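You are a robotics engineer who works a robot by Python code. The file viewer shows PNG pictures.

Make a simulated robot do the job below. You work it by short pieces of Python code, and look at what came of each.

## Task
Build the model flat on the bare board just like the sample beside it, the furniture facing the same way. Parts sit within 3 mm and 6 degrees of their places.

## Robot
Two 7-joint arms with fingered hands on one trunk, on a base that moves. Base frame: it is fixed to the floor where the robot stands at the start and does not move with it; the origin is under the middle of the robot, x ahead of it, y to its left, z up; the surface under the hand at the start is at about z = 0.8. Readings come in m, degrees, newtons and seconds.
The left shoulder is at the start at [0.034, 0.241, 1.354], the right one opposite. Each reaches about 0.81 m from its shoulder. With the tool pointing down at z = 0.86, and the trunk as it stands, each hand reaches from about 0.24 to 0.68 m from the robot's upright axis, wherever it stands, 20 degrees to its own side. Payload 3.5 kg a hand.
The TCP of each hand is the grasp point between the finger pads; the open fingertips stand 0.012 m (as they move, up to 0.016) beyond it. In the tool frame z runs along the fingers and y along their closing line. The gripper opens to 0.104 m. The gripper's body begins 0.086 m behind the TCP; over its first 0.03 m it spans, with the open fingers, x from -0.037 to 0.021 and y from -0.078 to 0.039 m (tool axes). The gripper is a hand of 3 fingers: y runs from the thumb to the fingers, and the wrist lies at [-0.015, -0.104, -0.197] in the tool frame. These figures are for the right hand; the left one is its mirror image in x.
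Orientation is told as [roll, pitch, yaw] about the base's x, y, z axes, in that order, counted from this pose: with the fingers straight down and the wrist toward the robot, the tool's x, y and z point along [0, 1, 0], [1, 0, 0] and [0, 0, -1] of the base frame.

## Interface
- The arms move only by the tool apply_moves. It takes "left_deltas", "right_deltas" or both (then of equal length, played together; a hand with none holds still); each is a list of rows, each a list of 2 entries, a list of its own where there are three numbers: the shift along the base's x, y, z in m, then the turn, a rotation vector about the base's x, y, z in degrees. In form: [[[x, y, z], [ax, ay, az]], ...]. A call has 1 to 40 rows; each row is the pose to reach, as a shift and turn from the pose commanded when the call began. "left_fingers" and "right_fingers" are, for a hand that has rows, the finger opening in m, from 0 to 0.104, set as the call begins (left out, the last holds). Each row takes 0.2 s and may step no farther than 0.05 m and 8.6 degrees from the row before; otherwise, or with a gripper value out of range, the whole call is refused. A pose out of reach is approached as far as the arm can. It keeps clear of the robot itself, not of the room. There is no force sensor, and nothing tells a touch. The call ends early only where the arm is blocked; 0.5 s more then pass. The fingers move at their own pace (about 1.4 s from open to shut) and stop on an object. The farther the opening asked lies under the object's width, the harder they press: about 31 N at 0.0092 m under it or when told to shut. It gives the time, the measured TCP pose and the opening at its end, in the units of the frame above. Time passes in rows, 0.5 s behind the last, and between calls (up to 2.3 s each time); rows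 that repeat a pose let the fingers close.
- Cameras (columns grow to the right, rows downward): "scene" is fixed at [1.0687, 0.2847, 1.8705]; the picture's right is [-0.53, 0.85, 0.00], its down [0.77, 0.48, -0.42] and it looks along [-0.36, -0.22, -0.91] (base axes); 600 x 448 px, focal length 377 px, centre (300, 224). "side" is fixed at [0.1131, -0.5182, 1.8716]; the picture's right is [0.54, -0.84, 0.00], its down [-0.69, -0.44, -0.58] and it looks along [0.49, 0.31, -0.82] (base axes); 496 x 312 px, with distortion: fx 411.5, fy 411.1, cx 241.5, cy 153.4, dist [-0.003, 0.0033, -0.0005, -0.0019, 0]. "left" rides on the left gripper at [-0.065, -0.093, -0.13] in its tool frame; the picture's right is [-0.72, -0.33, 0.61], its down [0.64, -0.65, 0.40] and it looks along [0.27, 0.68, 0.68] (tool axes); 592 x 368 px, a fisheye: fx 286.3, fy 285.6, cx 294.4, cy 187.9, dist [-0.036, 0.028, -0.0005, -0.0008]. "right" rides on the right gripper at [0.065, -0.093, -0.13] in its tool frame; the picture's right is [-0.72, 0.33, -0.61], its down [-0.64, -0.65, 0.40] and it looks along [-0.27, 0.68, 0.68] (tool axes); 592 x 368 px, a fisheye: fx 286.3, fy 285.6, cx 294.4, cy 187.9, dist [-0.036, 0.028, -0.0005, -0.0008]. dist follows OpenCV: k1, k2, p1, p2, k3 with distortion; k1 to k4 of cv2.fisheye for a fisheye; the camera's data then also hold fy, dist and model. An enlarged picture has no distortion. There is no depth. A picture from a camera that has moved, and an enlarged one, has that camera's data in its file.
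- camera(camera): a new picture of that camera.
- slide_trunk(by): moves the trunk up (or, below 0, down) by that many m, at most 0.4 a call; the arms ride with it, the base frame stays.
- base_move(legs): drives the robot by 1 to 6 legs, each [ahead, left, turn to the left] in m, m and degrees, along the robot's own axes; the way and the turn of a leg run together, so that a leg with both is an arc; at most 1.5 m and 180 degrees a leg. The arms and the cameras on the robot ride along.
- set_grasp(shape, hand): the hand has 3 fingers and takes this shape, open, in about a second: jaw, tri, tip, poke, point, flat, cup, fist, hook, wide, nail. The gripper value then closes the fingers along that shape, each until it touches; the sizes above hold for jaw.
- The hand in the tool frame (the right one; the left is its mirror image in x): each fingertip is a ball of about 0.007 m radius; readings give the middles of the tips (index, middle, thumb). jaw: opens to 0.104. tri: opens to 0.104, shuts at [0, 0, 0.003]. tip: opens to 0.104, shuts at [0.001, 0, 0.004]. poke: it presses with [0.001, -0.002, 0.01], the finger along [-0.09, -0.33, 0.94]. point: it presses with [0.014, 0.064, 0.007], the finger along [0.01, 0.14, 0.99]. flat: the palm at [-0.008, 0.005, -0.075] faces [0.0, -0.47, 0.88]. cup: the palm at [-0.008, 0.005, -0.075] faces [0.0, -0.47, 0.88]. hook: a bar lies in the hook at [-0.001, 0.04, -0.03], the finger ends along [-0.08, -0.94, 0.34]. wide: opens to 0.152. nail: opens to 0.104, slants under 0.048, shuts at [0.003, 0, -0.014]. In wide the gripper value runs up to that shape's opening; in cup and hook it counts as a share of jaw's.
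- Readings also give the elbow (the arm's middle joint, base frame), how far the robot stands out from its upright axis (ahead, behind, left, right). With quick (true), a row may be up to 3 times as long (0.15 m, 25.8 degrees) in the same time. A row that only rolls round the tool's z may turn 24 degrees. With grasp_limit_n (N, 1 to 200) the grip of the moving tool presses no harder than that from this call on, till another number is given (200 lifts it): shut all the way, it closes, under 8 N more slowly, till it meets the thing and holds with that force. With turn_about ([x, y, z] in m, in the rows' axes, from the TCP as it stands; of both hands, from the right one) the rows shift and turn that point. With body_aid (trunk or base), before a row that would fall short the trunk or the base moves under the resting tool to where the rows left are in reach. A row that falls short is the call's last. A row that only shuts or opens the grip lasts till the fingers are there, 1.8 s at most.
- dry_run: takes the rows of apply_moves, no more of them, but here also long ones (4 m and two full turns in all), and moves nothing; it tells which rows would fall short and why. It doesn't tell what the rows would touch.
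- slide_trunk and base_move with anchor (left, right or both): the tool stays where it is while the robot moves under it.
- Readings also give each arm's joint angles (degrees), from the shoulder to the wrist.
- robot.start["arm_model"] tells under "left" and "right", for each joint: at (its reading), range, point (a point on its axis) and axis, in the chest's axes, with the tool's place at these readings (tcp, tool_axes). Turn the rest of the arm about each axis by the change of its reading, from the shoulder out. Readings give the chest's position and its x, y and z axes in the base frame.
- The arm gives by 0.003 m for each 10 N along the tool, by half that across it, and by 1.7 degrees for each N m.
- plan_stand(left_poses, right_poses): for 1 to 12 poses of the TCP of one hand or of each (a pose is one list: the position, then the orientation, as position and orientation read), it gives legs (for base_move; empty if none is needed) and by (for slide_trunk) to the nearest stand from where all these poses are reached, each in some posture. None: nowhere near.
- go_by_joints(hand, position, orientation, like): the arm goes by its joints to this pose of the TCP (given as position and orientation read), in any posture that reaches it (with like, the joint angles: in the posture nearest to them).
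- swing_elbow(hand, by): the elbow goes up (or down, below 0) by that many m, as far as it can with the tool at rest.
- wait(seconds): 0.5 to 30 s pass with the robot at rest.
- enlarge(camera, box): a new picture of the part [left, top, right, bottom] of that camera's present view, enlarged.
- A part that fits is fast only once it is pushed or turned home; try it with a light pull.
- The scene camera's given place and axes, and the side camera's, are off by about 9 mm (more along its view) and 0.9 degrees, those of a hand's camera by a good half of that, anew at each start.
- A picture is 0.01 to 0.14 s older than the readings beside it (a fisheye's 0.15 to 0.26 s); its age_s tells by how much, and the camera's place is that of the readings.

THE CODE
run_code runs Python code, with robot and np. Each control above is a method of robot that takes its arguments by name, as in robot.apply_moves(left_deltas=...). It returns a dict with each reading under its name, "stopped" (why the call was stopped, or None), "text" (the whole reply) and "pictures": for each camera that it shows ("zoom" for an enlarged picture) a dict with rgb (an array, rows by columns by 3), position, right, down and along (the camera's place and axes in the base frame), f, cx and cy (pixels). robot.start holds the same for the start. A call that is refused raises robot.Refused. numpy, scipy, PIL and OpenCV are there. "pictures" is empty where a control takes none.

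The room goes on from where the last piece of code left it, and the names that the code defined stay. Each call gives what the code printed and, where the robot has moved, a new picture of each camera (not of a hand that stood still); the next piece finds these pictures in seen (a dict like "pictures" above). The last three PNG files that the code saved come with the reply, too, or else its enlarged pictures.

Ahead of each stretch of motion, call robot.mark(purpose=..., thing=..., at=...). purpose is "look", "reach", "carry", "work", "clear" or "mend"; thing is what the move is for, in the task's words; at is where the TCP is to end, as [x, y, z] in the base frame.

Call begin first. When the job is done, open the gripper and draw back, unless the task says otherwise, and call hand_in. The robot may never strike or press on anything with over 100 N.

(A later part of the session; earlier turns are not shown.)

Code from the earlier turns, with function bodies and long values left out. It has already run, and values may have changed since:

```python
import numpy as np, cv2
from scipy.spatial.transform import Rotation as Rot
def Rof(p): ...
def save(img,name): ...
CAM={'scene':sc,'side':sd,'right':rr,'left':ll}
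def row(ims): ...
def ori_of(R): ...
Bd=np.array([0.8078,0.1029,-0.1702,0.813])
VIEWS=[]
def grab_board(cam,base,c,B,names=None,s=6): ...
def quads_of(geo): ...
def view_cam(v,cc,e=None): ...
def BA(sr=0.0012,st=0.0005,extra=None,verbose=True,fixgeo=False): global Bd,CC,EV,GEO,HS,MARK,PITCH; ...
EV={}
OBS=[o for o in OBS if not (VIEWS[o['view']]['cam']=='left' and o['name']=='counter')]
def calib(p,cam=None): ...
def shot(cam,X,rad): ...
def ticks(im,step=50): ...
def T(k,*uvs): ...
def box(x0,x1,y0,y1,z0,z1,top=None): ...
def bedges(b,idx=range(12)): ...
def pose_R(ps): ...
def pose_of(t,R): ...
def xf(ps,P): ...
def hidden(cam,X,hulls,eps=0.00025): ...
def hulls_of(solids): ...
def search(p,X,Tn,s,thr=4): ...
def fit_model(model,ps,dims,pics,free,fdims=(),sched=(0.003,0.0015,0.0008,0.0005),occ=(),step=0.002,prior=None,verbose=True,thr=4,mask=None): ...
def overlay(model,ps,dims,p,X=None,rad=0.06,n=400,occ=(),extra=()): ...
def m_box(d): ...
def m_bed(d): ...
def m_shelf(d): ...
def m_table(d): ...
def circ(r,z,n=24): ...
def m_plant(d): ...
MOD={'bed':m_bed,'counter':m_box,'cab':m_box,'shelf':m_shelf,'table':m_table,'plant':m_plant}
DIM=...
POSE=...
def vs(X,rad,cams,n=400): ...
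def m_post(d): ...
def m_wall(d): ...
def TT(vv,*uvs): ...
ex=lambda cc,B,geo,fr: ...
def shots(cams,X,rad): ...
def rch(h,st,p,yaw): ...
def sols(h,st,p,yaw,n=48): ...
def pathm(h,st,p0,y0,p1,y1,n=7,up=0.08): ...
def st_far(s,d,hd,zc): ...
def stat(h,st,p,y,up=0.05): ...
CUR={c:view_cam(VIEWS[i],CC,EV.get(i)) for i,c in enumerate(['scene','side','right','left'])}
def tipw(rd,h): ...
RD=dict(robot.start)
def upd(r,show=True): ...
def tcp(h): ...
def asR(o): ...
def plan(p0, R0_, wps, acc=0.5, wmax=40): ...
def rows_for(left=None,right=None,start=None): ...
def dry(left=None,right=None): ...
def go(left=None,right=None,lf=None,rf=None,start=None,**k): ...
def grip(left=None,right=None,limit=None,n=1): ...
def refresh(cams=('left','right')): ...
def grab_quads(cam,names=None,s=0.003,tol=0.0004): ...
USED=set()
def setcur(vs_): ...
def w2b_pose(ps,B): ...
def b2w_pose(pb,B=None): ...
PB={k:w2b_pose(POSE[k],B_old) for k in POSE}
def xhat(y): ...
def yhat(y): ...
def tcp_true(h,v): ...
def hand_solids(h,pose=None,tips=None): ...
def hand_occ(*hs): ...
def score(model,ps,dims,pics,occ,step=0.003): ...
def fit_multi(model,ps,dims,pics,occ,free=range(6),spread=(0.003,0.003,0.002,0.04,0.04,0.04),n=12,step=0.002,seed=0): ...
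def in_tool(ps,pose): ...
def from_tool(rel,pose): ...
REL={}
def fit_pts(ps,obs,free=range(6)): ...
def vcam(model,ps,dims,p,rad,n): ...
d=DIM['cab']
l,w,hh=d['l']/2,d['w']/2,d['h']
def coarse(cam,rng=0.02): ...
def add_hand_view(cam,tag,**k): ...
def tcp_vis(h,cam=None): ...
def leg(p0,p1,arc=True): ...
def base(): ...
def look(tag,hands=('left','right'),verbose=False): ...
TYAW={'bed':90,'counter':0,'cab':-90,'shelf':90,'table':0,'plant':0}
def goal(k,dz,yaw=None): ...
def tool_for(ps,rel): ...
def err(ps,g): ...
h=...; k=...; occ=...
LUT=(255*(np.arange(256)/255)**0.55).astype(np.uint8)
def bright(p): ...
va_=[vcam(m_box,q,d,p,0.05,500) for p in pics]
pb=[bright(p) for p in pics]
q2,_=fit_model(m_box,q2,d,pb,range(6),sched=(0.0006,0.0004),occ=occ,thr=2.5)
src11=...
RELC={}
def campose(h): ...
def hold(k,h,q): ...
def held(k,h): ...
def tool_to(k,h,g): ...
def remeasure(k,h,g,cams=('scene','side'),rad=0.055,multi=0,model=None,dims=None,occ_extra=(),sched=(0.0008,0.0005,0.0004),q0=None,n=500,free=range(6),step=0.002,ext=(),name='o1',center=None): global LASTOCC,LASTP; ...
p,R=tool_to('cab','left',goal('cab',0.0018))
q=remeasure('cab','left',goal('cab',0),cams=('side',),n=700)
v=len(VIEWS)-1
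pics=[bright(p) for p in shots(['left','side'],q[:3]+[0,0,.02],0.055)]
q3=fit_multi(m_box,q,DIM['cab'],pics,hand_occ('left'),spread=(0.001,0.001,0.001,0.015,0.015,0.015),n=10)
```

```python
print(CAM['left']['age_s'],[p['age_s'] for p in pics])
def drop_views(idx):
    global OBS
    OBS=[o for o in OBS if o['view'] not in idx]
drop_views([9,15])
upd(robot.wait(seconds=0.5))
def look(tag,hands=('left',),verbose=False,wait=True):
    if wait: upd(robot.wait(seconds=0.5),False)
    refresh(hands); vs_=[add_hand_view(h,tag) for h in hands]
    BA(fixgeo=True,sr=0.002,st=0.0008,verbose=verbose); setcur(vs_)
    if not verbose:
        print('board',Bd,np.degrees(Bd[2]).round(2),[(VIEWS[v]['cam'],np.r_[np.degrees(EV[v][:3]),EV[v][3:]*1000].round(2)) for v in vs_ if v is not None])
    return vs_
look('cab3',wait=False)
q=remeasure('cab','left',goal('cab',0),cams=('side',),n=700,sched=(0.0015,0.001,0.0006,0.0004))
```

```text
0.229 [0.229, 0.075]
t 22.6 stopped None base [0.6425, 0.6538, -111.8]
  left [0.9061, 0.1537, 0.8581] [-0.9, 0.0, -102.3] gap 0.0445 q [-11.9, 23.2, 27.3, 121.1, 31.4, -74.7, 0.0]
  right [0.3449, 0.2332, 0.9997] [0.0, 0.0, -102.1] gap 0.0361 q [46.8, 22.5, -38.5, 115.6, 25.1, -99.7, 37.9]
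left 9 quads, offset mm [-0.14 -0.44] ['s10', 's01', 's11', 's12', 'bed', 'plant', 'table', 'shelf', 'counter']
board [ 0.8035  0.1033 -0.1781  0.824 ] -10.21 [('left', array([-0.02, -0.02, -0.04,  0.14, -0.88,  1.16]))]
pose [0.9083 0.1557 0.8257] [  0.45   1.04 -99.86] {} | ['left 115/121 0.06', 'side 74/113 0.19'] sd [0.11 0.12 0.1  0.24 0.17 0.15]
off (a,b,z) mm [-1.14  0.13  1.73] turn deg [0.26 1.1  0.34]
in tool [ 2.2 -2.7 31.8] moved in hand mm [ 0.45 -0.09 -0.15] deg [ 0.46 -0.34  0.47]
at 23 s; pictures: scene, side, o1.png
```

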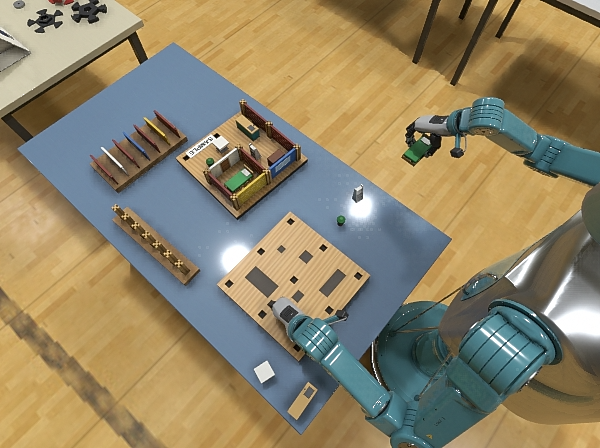

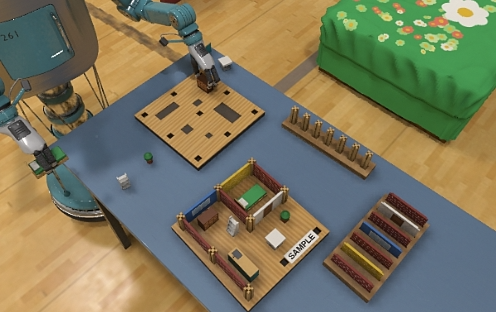

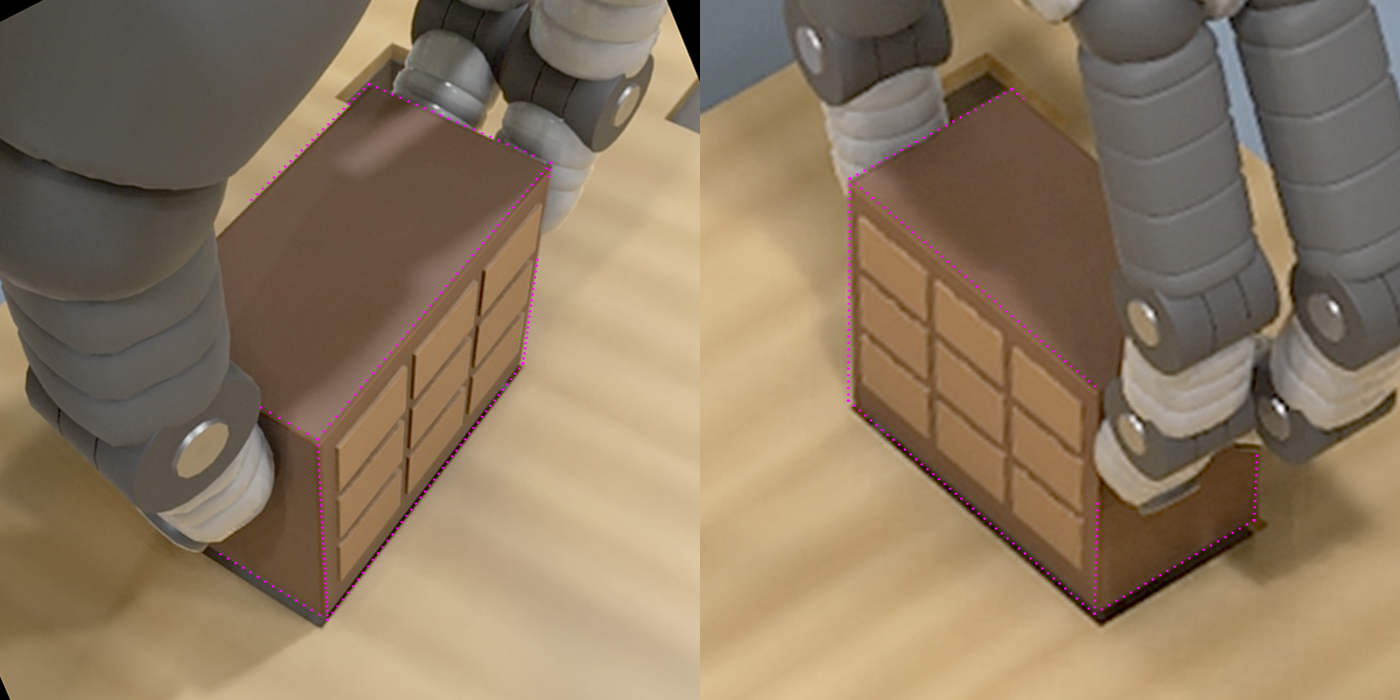

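```python
def fit_multi(model,ps,dims,pics,occ,free=range(6),spread=(0.003,0.003,0.002,0.04,0.04,0.04),n=12,step=0.002,seed=0):
    rng=np.random.default_rng(seed); best=[]; m=np.zeros(6); m[list(free)]=1; cur=np.array(ps,float)
    for i in range(2*n):
        if i<n: q=np.array(ps,float)+(rng.normal(size=6)*spread*m if i else 0); sch=(0.003,0.002,0.001,0.0006) if i%2 else (0.001,0.0006,0.0004)
        else: q=max(best,key=lambda b:b[0])[1]+rng.normal(size=6)*m*[.0005,.0005,.0005,.012,.012,.012]; sch=(0.0007,0.0005,0.0003)
        q,_=fit_model(model,q,dims,pics,free,sched=sch,occ=occ,step=max(step,0.003),verbose=False,prior=np.array([.006,.006,.006,.1,.1,.1]),thr=2.5)
        best.append((score(model,q,dims,pics,occ),q))
    best.sort(key=lambda b:-b[0]); print('scores',[int(b[0]) for b in best])
    return fit_model(model,best[0][1],dims,pics,free,sched=(0.0004,0.0003),occ=occ,step=step,thr=2.5)[0]
q3=fit_multi(m_box,q,DIM['cab'],LASTP,LASTOCC,spread=(0.001,0.001,0.001,0.015,0.015,0.015),n=12); err(q3,goal('cab',0)); print(in_tool(q3,tcp_vis(h)))
save(row([overlay(m_box,q3,DIM['cab'],p,rad=0.045,n=700,occ=LASTOCC) for p in LASTP]),'o1')
```

```text
scores [120, 120, 119, 119, 119, 119, 112, 106, 101, 98, 96, 95, 95, 94, 93, 90, 81, 81, 80, 80, 73, 69, 64, 57]
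pose [0.9089 0.1556 0.8257] [  -0.22    0.43 -100.29] {} | ['left 114/121 0.07', 'side 106/110 0.06'] sd [0.07 0.12 0.1  0.3  0.14 0.13]
off (a,b,z) mm [-0.57  0.08  1.73] turn deg [-0.3   0.38 -0.08]
(array([ 0.0028, -0.0027,  0.0318]), array([[ 0.0365,  0.9993, -0.0078],
       [ 0.9993, -0.0366, -0.006 ],
       [-0.0063, -0.0076, -1.    ]]))
at 23 s; pictures: o1.png
```

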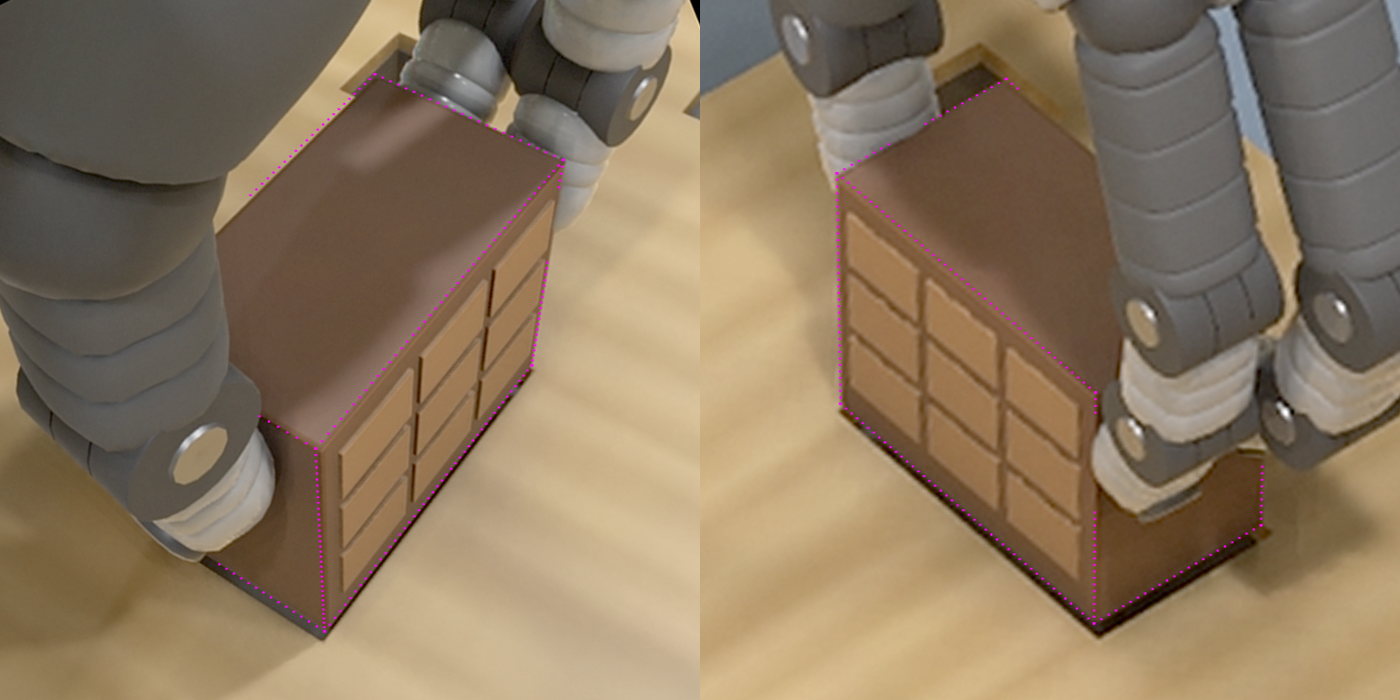

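```python
hold('cab','left',q3)
p1_,R1=tool_to('cab','left',goal('cab',0.001)); p2_,R2_=tool_to('cab','left',goal('cab',-0.003))
go([(p1_,R1,0.01),(p2_,R2_,0.015)],start={'left':tcp_vis('left')})
look('cab4')
def m_box_top(d):
    b=box(-d['l']/2,d['l']/2,-d['w']/2,d['w']/2,0,d['h']); c=b.copy(); c[:4,2]=0.004; return [b],bedges(c,range(4,12))
q=remeasure('cab','left',goal('cab',0),cams=('side',),n=700,model=m_box_top,sched=(0.0006,0.0004))
```

```text
t 23.5 stopped None base [0.6425, 0.6538, -111.8]
  left [0.9063, 0.1521, 0.8539] [-0.4, 0.4, -102.2] gap 0.0447 q [-11.7, 23.2, 26.6, 120.2, 30.7, -74.3, -0.1]
  right [0.3449, 0.2332, 0.9996] [0.0, 0.0, -102.1] gap 0.0358 q [46.8, 22.5, -38.5, 115.6, 25.1, -99.7, 37.9]
left 9 quads, offset mm [-0.27 -0.55] ['s10', 's01', 's11', 's12', 'bed', 'plant', 'table', 'shelf', 'counter']
board [ 0.8036  0.1034 -0.178   0.824 ] -10.2 [('left', array([ 0.04,  0.03, -0.03,  0.09, -0.46, -0.38]))]
pose [0.9097 0.1551 0.821 ] [  -0.05   -0.24 -100.38] {} | ['left 84/85 0.05', 'side 48/69 0.21'] sd [0.13 0.17 0.12 0.28 0.24 0.15]
off (a,b,z) mm [ 0.27 -0.38 -3.05] turn deg [-0.01 -0.25 -0.18]
in tool [ 3.  -2.6 31.8] moved in hand mm [ 0.1  -0.06  0.06] deg [-0.1  -0.22 -0.13]
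at 24 s; pictures: scene, left, side, o1.png
```

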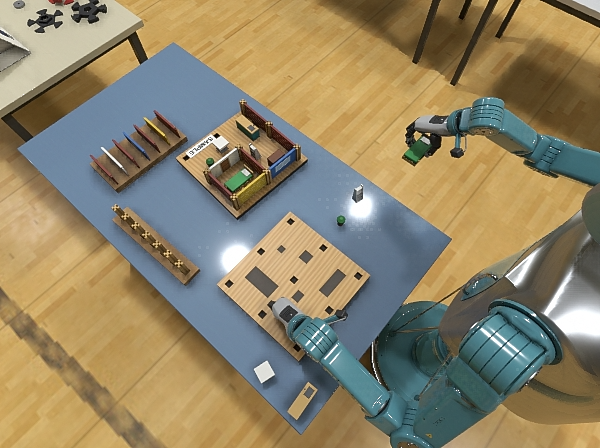

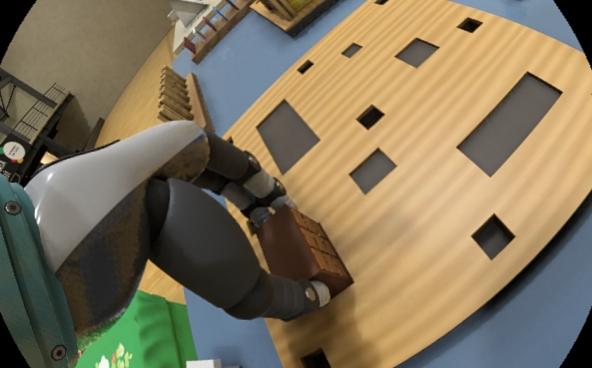

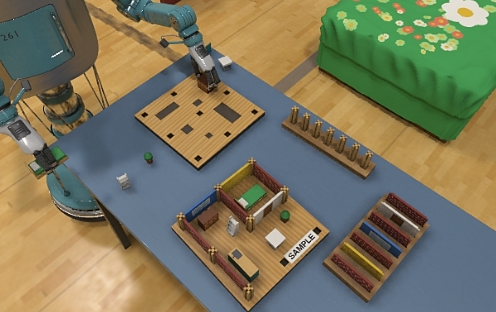

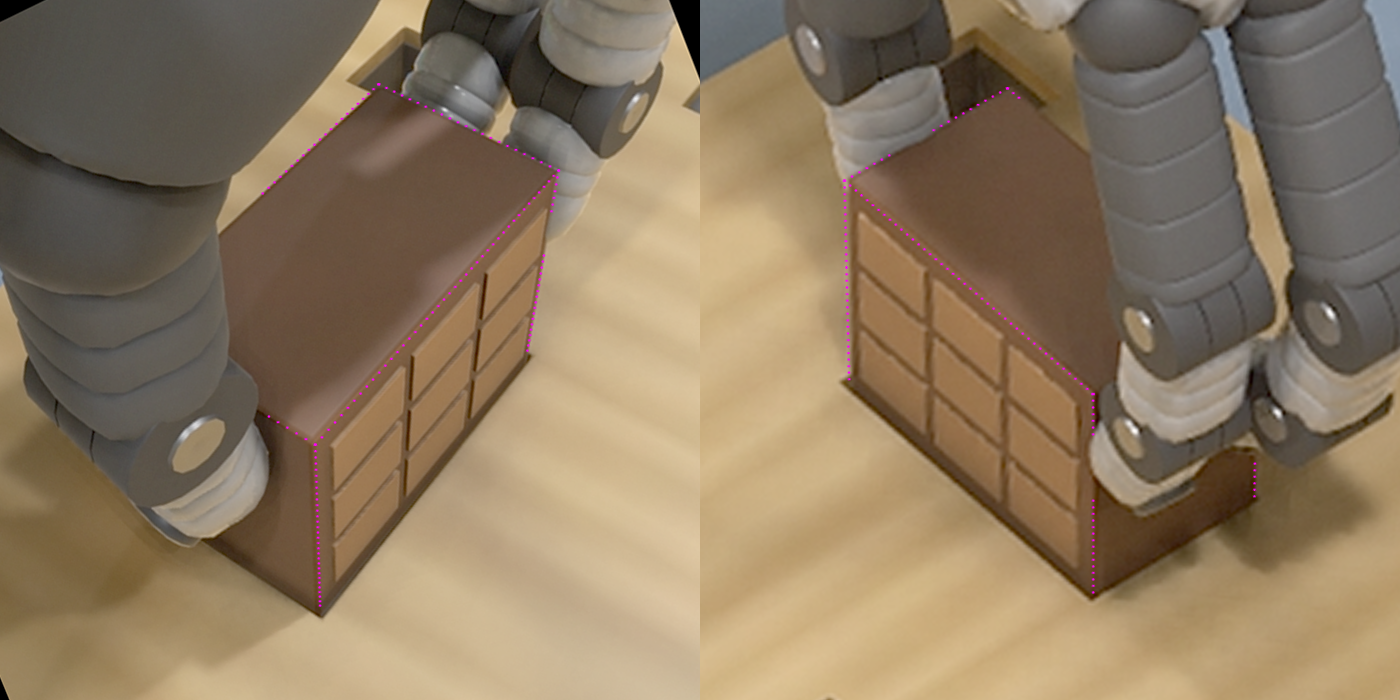

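```python
def go(left=None,right=None,lf=None,rf=None,start=None,pre=0,check=True,**k):
    if start is None: start={h:tcp(h) for h in ('left','right')}
    kw=rows_for(left,right,start)
    if check:
        t=robot.dry_run(**kw)['text']
        if 'every row is in reach' not in t: print(t); raise RuntimeError('not in reach')
    for n in kw: kw[n]=[[[0,0,0],[0,0,0]]]*pre+kw[n]
    if lf is not None: kw['left_fingers']=lf
    if rf is not None: kw['right_fingers']=rf
    r=robot.apply_moves(**kw,**k); print(len(list(kw.values())[0]),'rows'); return upd(r)
def vis(h): return {h:tcp_vis(h)}
USED.add('cab')
q=b2w_pose(PB['table']); print(q[:3],np.degrees(q[5]))
yw=np.degrees(q[5])-270
gt=q[:3]+[0,0,0.0345]+0.002*yhat(yw)-0.002*xhat(yw)
p0,Rr=tcp_vis('left')
robot.mark(purpose='clear',thing='chest of drawers',at=(p0+[0,0,0.06]).tolist())
grip(left=0.064)
robot.mark(purpose='reach',thing='table',at=gt.tolist())
go([(p0+[0,0,0.06],Rr,0.12,0.025),(gt+[0,0,0.065],yw,0.2,0.03),(gt+[0,0,0.035],yw,0.1)],start=vis('left'))
look('tablehover')
pics=[bright(p) for p in shots(['left','side'],q[:3]+[0,0,.02],0.05)]
q,_=fit_model(m_table,q,DIM['table'],pics,[0,1,2,5],sched=(0.002,0.001,0.0005),occ=hand_occ('left')); POSE['table']=q
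pc=[bright(p) for p in shots(['left','side','scene'],goal('cab',0.02)[:3],0.05)]
qc,_=fit_model(m_box_top,goal('cab',-0.003),DIM['cab'],pc,range(6),sched=(0.001,0.0005),occ=hand_occ('left')); err(qc,goal('cab',-0.003))
save(row([overlay(m_table,q,DIM['table'],p,rad=0.045,occ=hand_occ('left')) for p in pics]+[overlay(m_box_top,qc,DIM['cab'],p,rad=0.045) for p in pc[:2]]),'o1')
```

```text
[1.051  0.1677 0.8038] 153.00402691277955
t 25.2 stopped None base [0.6425, 0.6538, -111.8]
  left [0.9063, 0.1521, 0.8537] [-0.4, 0.4, -102.2] gap 0.065 q [-11.7, 23.1, 26.6, 120.2, 30.7, -74.2, -0.2]
  right [0.3449, 0.2332, 0.9997] [0.0, 0.0, -102.1] gap 0.0356 q [46.8, 22.5, -38.5, 115.6, 25.1, -99.8, 37.9]
10 rows
t 27.6 stopped None base [0.6425, 0.6538, -111.8]
  left [1.0481, 0.1677, 0.8745] [-0.1, 0.1, -116.8] gap 0.0655 q [-19.4, 33.7, 49.2, 102.6, 63.8, -75.2, -35.7]
  right [0.3449, 0.2332, 0.9997] [0.0, 0.0, -102.1] gap 0.0356 q [46.8, 22.5, -38.5, 115.7, 25.2, -99.8, 37.9]
left 8 quads, offset mm [-0.64 -0.3 ] ['s10', 's20', 's11', 's21', 's12', 's22', 'bed', 'shelf']
board [ 0.8035  0.1035 -0.1777  0.8241] -10.18 [('left', array([-0.03,  0.01, -0.04,  0.8 , -0.06, -0.2 ]))]
pose [1.0509 0.1681 0.8039] [  0.     0.   152.97] {} | ['left 159/168 0.12', 'side 158/175 0.07'] sd [0.05 0.04 0.06 0.17]
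pose [0.9098 0.1554 0.8211] [   0.35   -0.49 -100.81] {} | ['left 123/130 0.08', 'side 116/130 0.06', 'scene 84/130 0.08'] sd [0.13 0.1  0.07 0.13 0.19 0.1 ]
off (a,b,z) mm [ 0.52 -0.13 -0.02] turn deg [ 0.43 -0.42 -0.63]
at 28 s; pictures: scene, left, side, o1.png
```

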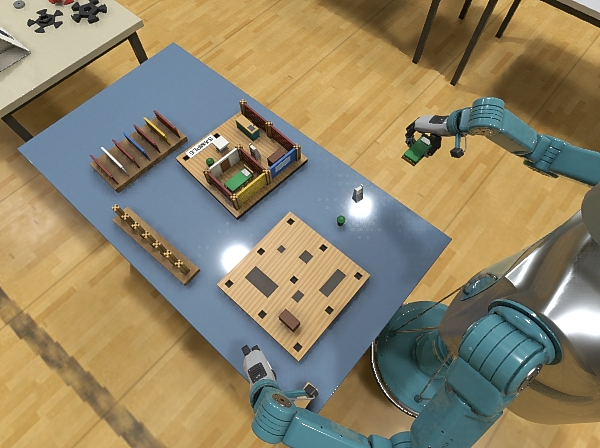

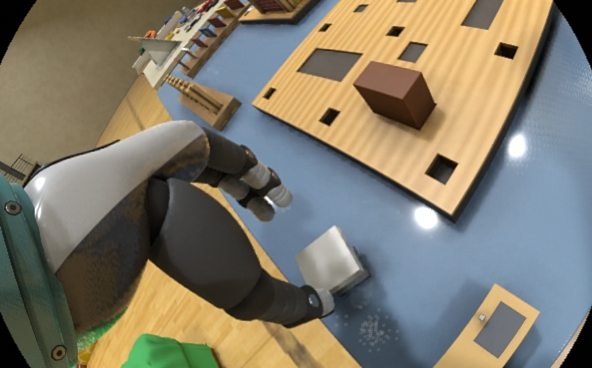

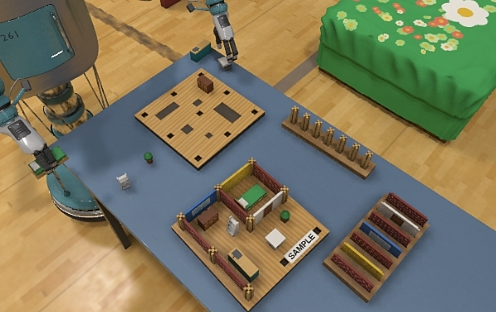

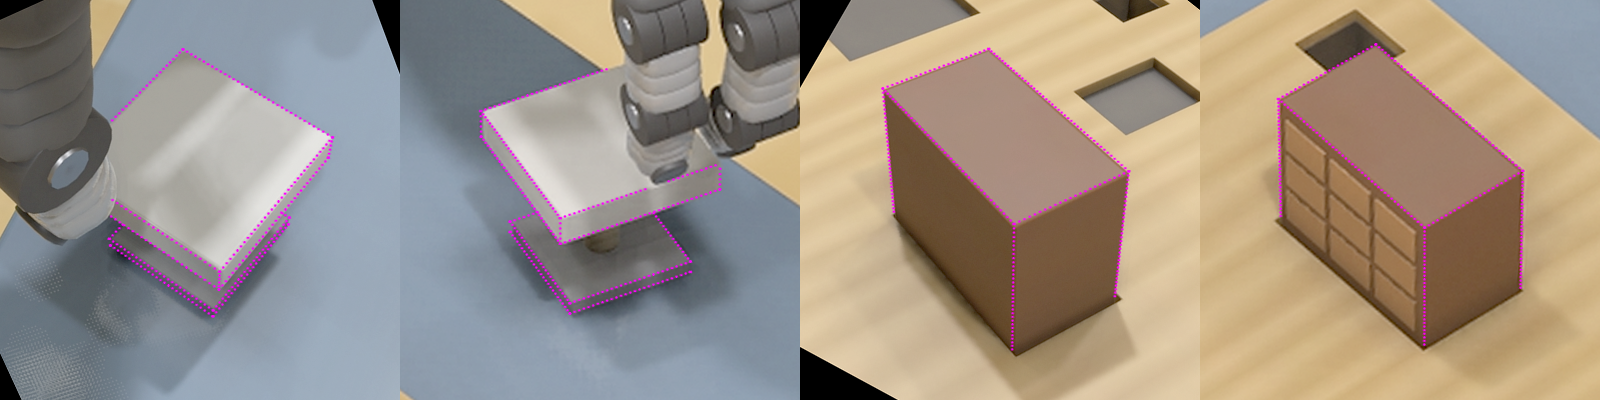

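```python
yw=np.degrees(q[5])-270
gt=q[:3]+[0,0,0.0342]+0.0013*yhat(yw)-0.002*xhat(yw)
robot.mark(purpose='reach',thing='table',at=gt.tolist())
go([(gt,yw,0.08)],start=vis('left'),lf=0.056)
grip(left=0.0,limit=10); print(RD['left_fingertips'])
look('tablegrip')
hold('table','left',q+np.r_[-0.0013*yhat(yw),0,0,0])
q=remeasure('table','left',None,cams=('side',),rad=0.045,multi=6,n=600)
```

```text
4 rows
t 29.3 stopped None base [0.6425, 0.6538, -111.8]
  left [1.0486, 0.1684, 0.8398] [-0.1, 0.1, -116.8] gap 0.0564 q [-18.6, 31.5, 46.3, 98.4, 62.6, -70.8, -39.8]
  right [0.3449, 0.2332, 0.9997] [0.0, 0.0, -102.1] gap 0.0356 q [46.8, 22.5, -38.5, 115.7, 25.2, -99.8, 37.9]
t 30.6 stopped None base [0.6425, 0.6538, -111.8]
  left [1.0486, 0.1683, 0.8399] [-0.1, 0.1, -116.8] gap 0.0348 q [-18.6, 31.5, 46.3, 98.4, 62.6, -70.8, -39.8]
  right [0.3449, 0.2332, 0.9997] [0.0, 0.0, -102.1] gap 0.0356 q [46.8, 22.5, -38.5, 115.7, 25.2, -99.8, 37.9]
[[-0.0053, 0.0228, 0.0045], [0.0111, 0.0231, 0.0035], [0.0002, -0.0273, 0.0031]]
left 6 quads, offset mm [-0.13  0.23] ['s10', 's20', 's21', 's12', 's22', 'bed']
board [ 0.8035  0.1037 -0.1774  0.8241] -10.16 [('left', array([ 0.01, -0.04,  0.06,  0.03, -0.68,  0.17]))]
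scores [116, 114, 114, 114, 114, 112, 101, 93, 91, 70, 64, 40]
pose [1.0507 0.1693 0.8045] [  0.68   0.65 153.52] {} | ['left 107/126 0.09', 'side 115/129 0.06'] sd [0.11 0.11 0.09 0.22 0.19 0.23]
in tool [ 2.1 -2.  33.3] moved in hand mm [-0.87  0.01  0.54] deg [0.68 0.65 0.55]
at 31 s; pictures: scene, left, side, o1.png
```

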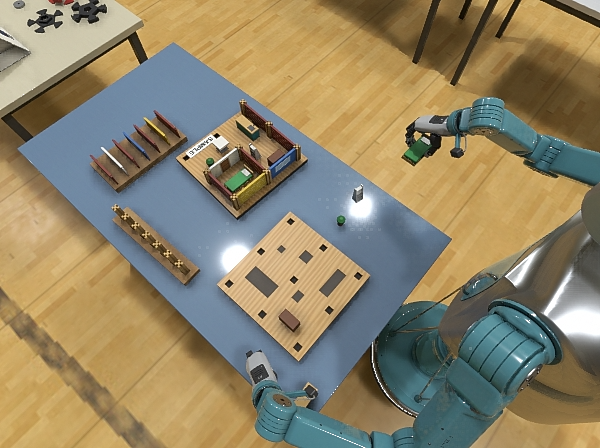

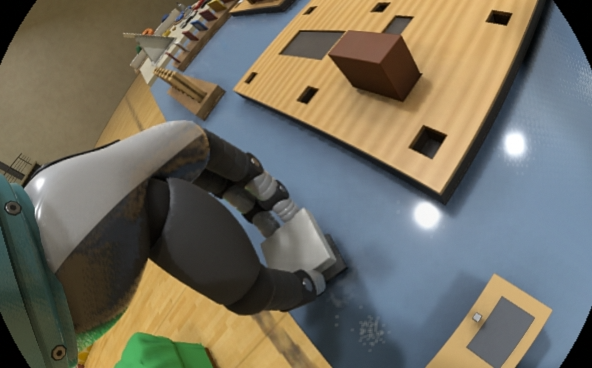

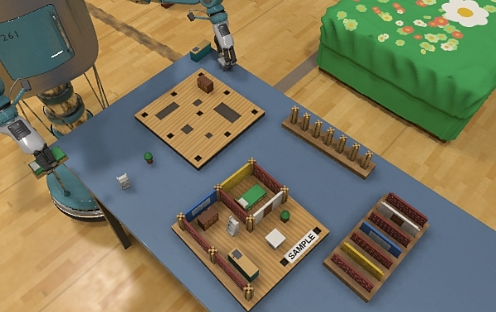

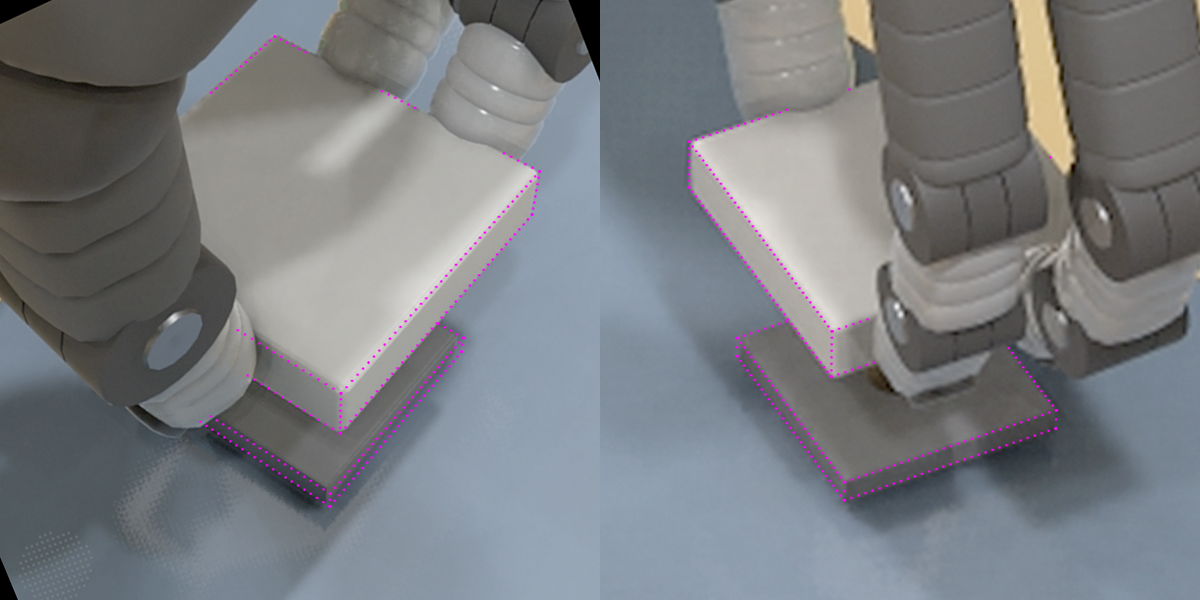

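```python
TYAW['table']=180
def carry(k,h,zc,dz=0.004,thing=None,via=(),cams=('side','scene'),rad=0.045,multi=6):
    p0,R0_=tcp_vis(h); p,R=tool_to(k,h,goal(k,dz)); print('to',p,ori_of(R))
    robot.mark(purpose='carry',thing=thing or k,at=p.tolist())
    w=[(np.r_[p0[:2],zc],R0_,0.15,0.03)]+list(via)+[(np.r_[p[:2],zc],R,0.22,0.03),(p,R,0.08)]
    go(**{h:w},start=vis(h)); look(k+'hov',(h,))
    return remeasure(k,h,goal(k,0),cams=cams,rad=rad,multi=multi,n=500)
q=carry('table','left',0.925)
```

```text
to [0.7233 0.0959 0.8613] [   0.7776   -0.2947 -100.5947]
17 rows
t 34.8 stopped None base [0.6425, 0.6538, -111.8]
  left [0.7233, 0.0952, 0.8621] [0.9, -0.3, -101.0] gap 0.0325 q [14.0, 19.6, -8.6, 111.3, 5.8, -81.7, 24.1]
  right [0.3449, 0.2333, 0.9997] [0.0, 0.0, -102.1] gap 0.0355 q [46.8, 22.5, -38.5, 115.7, 25.2, -99.8, 37.9]
left 3 quads, offset mm [ 0.09 -0.5 ] ['s00', 's01', 's11']
board [ 0.8035  0.1037 -0.1773  0.8241] -10.16 [('left', array([ 0.01,  0.02,  0.05, -0.45, -0.08, -0.65]))]
scores [178, 178, 178, 178, 154, 130, 122, 115, 111, 95, 57, 43]
pose [0.7262 0.0968 0.8271] [ -0.33   0.37 169.5 ] {} | ['left 113/124 0.08', 'side 113/121 0.06', 'scene 85/119 0.06'] sd [0.06 0.09 0.07 0.17 0.12 0.16]
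off (a,b,z) mm [ 0.12 -0.4   3.02] turn deg [-0.39  0.31 -0.34]
in tool [ 1.9 -2.  34. ] moved in hand mm [-0.07  0.01 -0.77] deg [-0.23  0.51  0.07]
at 35 s; pictures: scene, left, side, o1.png
```

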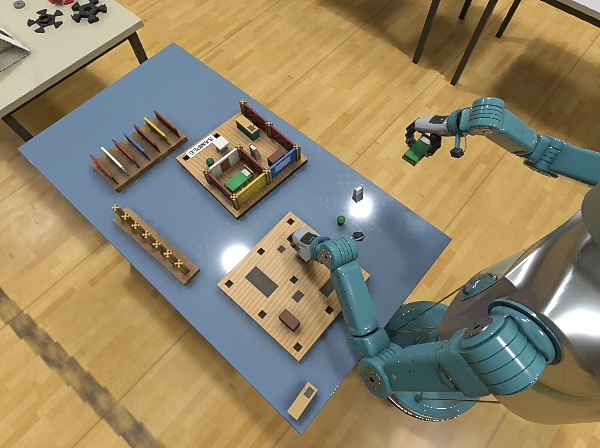

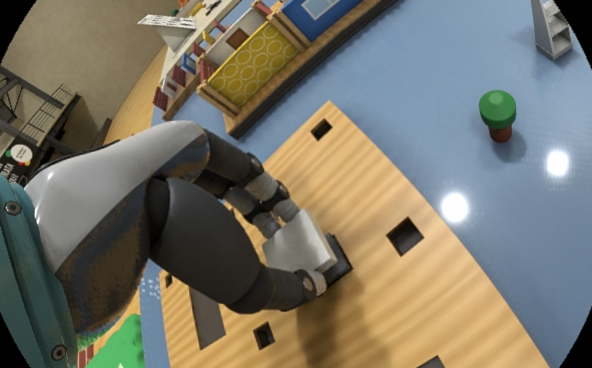

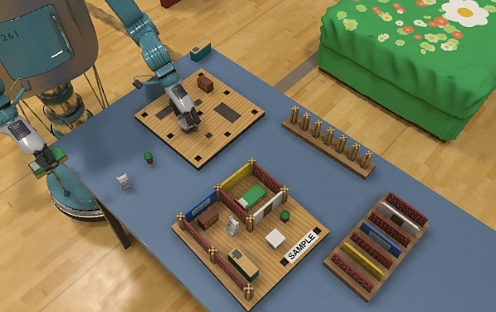

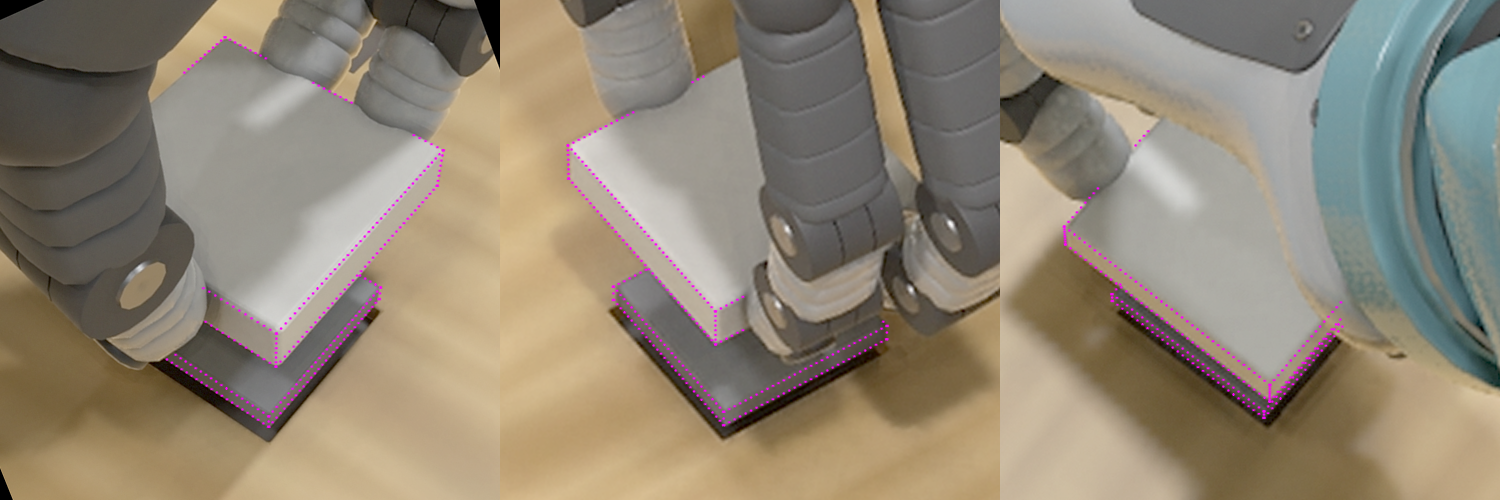

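```python
def seat(k,h,z1=0.0012,z2=-0.003,cams=('side','scene'),rad=0.045,model=None):
    p1_,R1=tool_to(k,h,goal(k,z1)); p2_,R2_=tool_to(k,h,goal(k,z2))
    go(**{h:[(p1_,R1,0.012),(p2_,R2_,0.015)]},start=vis(h)); look(k+'in',(h,))
    return remeasure(k,h,goal(k,-0.003),cams=cams,rad=rad,model=model,sched=(0.0008,0.0005,0.0004))
def above(model,z=0.0035):
    def f(d):
        S,E=model(d); out=[]
        for a,b in E:
            if max(a[2],b[2])<=z: continue
            if a[2]<z: a=a+(b-a)*(z-a[2])/(b[2]-a[2])
            if b[2]<z: b=b+(a-b)*(z-b[2])/(a[2]-b[2])
            out.append((a,b))
        return S,out
    return f
q=seat('table','left',model=above(m_table))
refresh(('right',))
qb=from_tool(REL['bed'],tcp_vis('right')); pics=[bright(p) for p in shots(['right','scene','side'],qb[:3]+[0,0,0.01],0.065)]
qb2=fit_multi(m_bed,qb,DIM['bed'],pics[:1],hand_occ('right'),n=4); print(in_tool(qb2,tcp_vis('right')),REL['bed'],RD['right_fingertips'])
save(row([overlay(m_bed,qb2,DIM['bed'],p,rad=0.06,n=500,occ=hand_occ('right')) for p in pics]),'o2')
```

```text
3 rows
t 36.2 stopped None base [0.6425, 0.6538, -111.8]
  left [0.7246, 0.0955, 0.8559] [1.2, 0.0, -100.5] gap 0.0334 q [14.0, 19.3, -9.0, 110.4, 5.0, -81.4, 24.5]
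  right [0.3449, 0.2333, 0.9997] [0.0, 0.0, -102.1] gap 0.0355 q [46.8, 22.5, -38.5, 115.7, 25.2, -99.8, 37.9]
left 3 quads, offset mm [-0.94  0.25] ['s00', 's01', 's11']
board [ 0.8035  0.1037 -0.1778  0.824 ] -10.19 [('left', array([-0.03, -0.02,  0.06,  0.96, -0.86, -0.31]))]
pose [0.7268 0.097  0.8219] [ -0.56  -0.69 170.03] {} | ['left 67/71 0.08', 'side 53/59 0.03', 'scene 47/63 0.07'] sd [0.26 0.22 0.1  0.34 0.41 0.18]
off (a,b,z) mm [ 0.67 -0.16  0.89] turn deg [-0.43 -0.78  0.22]
in tool [ 2.4 -1.8 33.8] moved in hand mm [ 0.3  -0.11  0.37] deg [-0.54 -0.66  0.06]
scores [48, 48, 48, 47, 44, 42, 41, 0]
pose [0.3389 0.2282 0.9676] [  3.93  -0.33 167.17] {} | ['right 78/96 0.02'] sd [1.24 1.9  5.13 0.99 0.61 0.29]
(array([-0.005 ,  0.0051,  0.0314]), array([[-0.9999, -0.0135,  0.0072],
       [-0.013 ,  0.9976,  0.0684],
       [-0.0081,  0.0683, -0.9976]])) (array([ 0.0031, -0.0037,  0.0143]), array([[-1.    , -0.0054,  0.0017],
       [-0.0054,  0.9999,  0.0084],
       [-0.0017,  0.0084, -1.    ]])) [[0.0052, 0.0234, 0.0036], [-0.0113, 0.025, 0.0041], [-0.0004, -0.0281, 0.0034]]
at 37 s; pictures: scene, left, side, o1.png, o2.png
```

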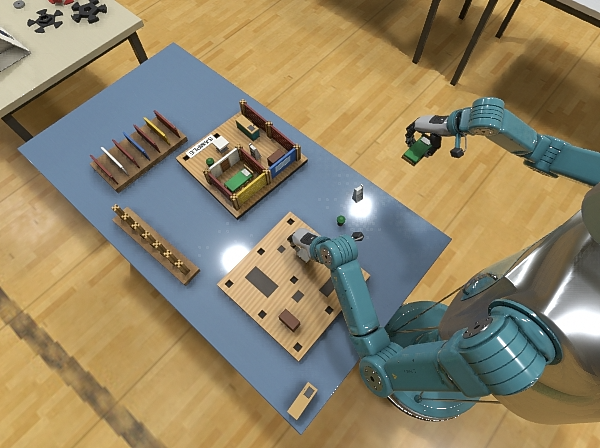

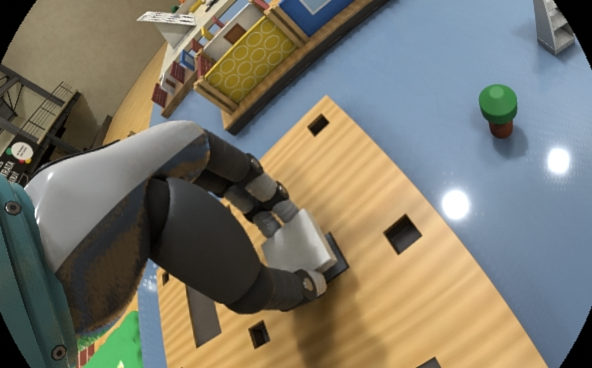

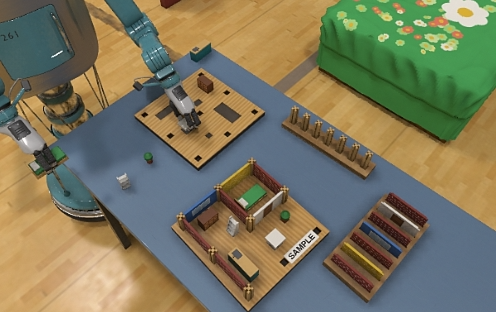

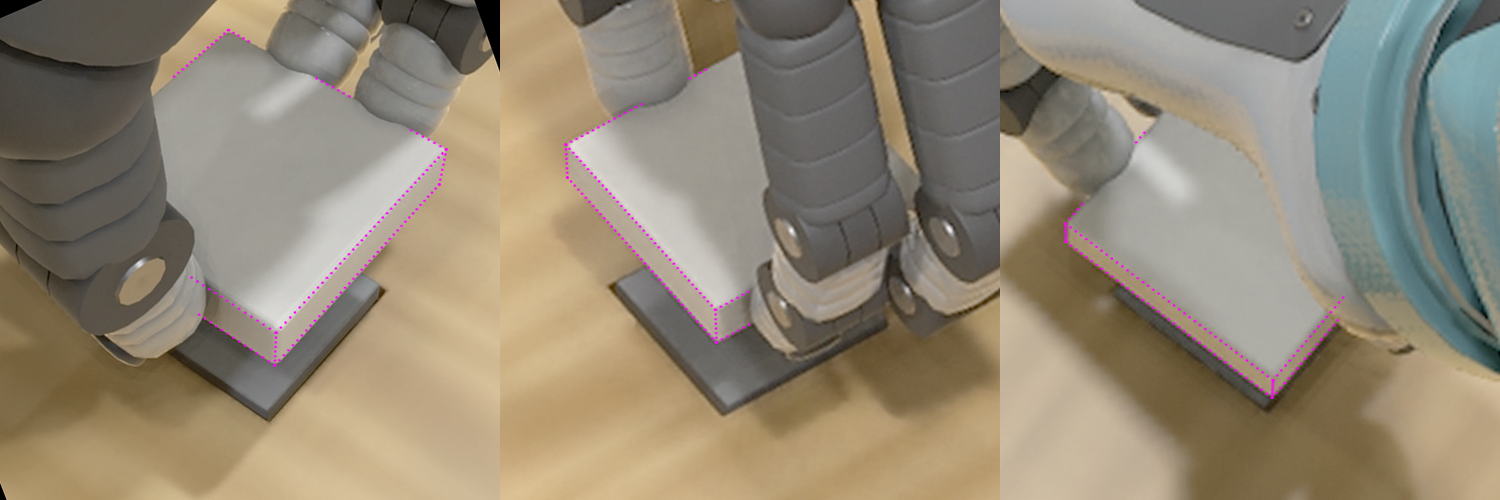

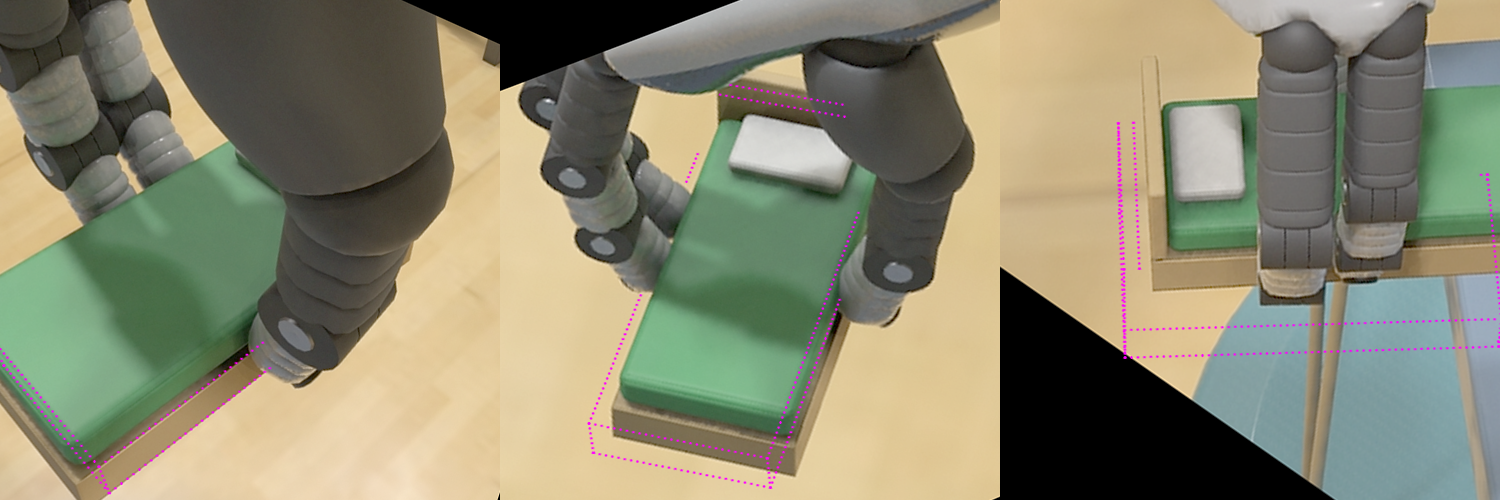

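```python
USED.add('table')
def placed(k,cams=('left','side','scene'),rad=0.045,h='left',yaw=None):
    g=goal(k,-0.003,yaw); m=above(MOD[k]); pc=[bright(p) for p in shots(cams,g[:3]+[0,0,0.02],rad*1.15)]; occ=hand_occ('left','right')
    qc,_=fit_model(m,g,DIM[k],pc,range(6) if k!='plant' else range(5),sched=(0.0012,0.0007,0.0004),occ=occ,thr=2.5); print(k,end=' '); err(qc,g)
    return [overlay(m,qc,DIM[k],p,rad=rad,occ=occ) for p in pc]
q=b2w_pose(PB['plant']); yw=-125
gt=q[:3]+[0,0,0.031]+0.001*yhat(yw)-0.002*xhat(yw)
p0,Rr=tcp_vis('left')
robot.mark(purpose='clear',thing='table',at=(p0+[0,0,0.05]).tolist())
grip(left=0.054)
robot.mark(purpose='reach',thing='plant',at=gt.tolist())
go([(p0+[0,0,0.045],Rr,0.12,0.02),(gt+[0,0,0.07],yw,0.2,0.03),(gt+[0,0,0.035],yw,0.1)],start=vis('left'))
look('planthover',('left','right'))
pics=[bright(p) for p in shots(['left','right','side'],q[:3]+[0,0,.02],0.04)]
q,_=fit_model(m_plant,q,DIM['plant'],pics,[0,1,2],sched=(0.002,0.001,0.0005),occ=hand_occ('left'),thr=2.5); POSE['plant']=q
save(np.concatenate([row([overlay(m_plant,q,DIM['plant'],p,rad=0.035,occ=hand_occ('left')) for p in pics]),row(placed('table',('right','side','scene')))]),'o1')
```

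```text
t 38.2 stopped None base [0.6425, 0.6538, -111.8]
  left [0.7246, 0.0955, 0.8558] [1.2, 0.0, -100.5] gap 0.0536 q [14.0, 19.3, -9.0, 110.4, 5.0, -81.3, 24.5]
  right [0.3449, 0.2332, 0.9997] [0.0, 0.0, -102.1] gap 0.0359 q [46.8, 22.5, -38.5, 115.7, 25.2, -99.8, 37.9]
10 rows
t 40.6 stopped None base [0.6425, 0.6538, -111.8]
  left [0.5674, 0.1276, 0.8707] [0.0, 0.1, -124.6] gap 0.0533 q [26.9, 13.2, -27.5, 102.5, 11.1, -79.5, 18.0]
  right [0.3448, 0.2333, 0.9996] [0.0, 0.0, -102.1] gap 0.0361 q [46.7, 22.5, -38.5, 115.6, 25.1, -99.7, 37.9]
left too few quads
right 1 quads, offset mm [ 0.45 -1.08] ['s01']
right too few quads
board [ 0.8035  0.1037 -0.1778  0.824 ] -10.19 []
pose [0.5703 0.1289 0.8051] [ 0.    0.   -0.15] {} | ['left 67/73 0.16', 'right 42/74 0.17', 'side 6/15 0.20'] sd [0.09 0.16 0.24]
pose [0.7266 0.0972 0.8219] [  0.24   0.07 170.06] {} | ['right 17/83 0.36', 'side 117/123 0.05', 'scene 117/123 0.07'] sd [0.18 0.17 0.07 0.3  0.28 0.16]
table off (a,b,z) mm [0.46 0.06 0.88] turn deg [0.22 0.11 0.25]
at 41 s; pictures: scene, left, side, o1.png
```

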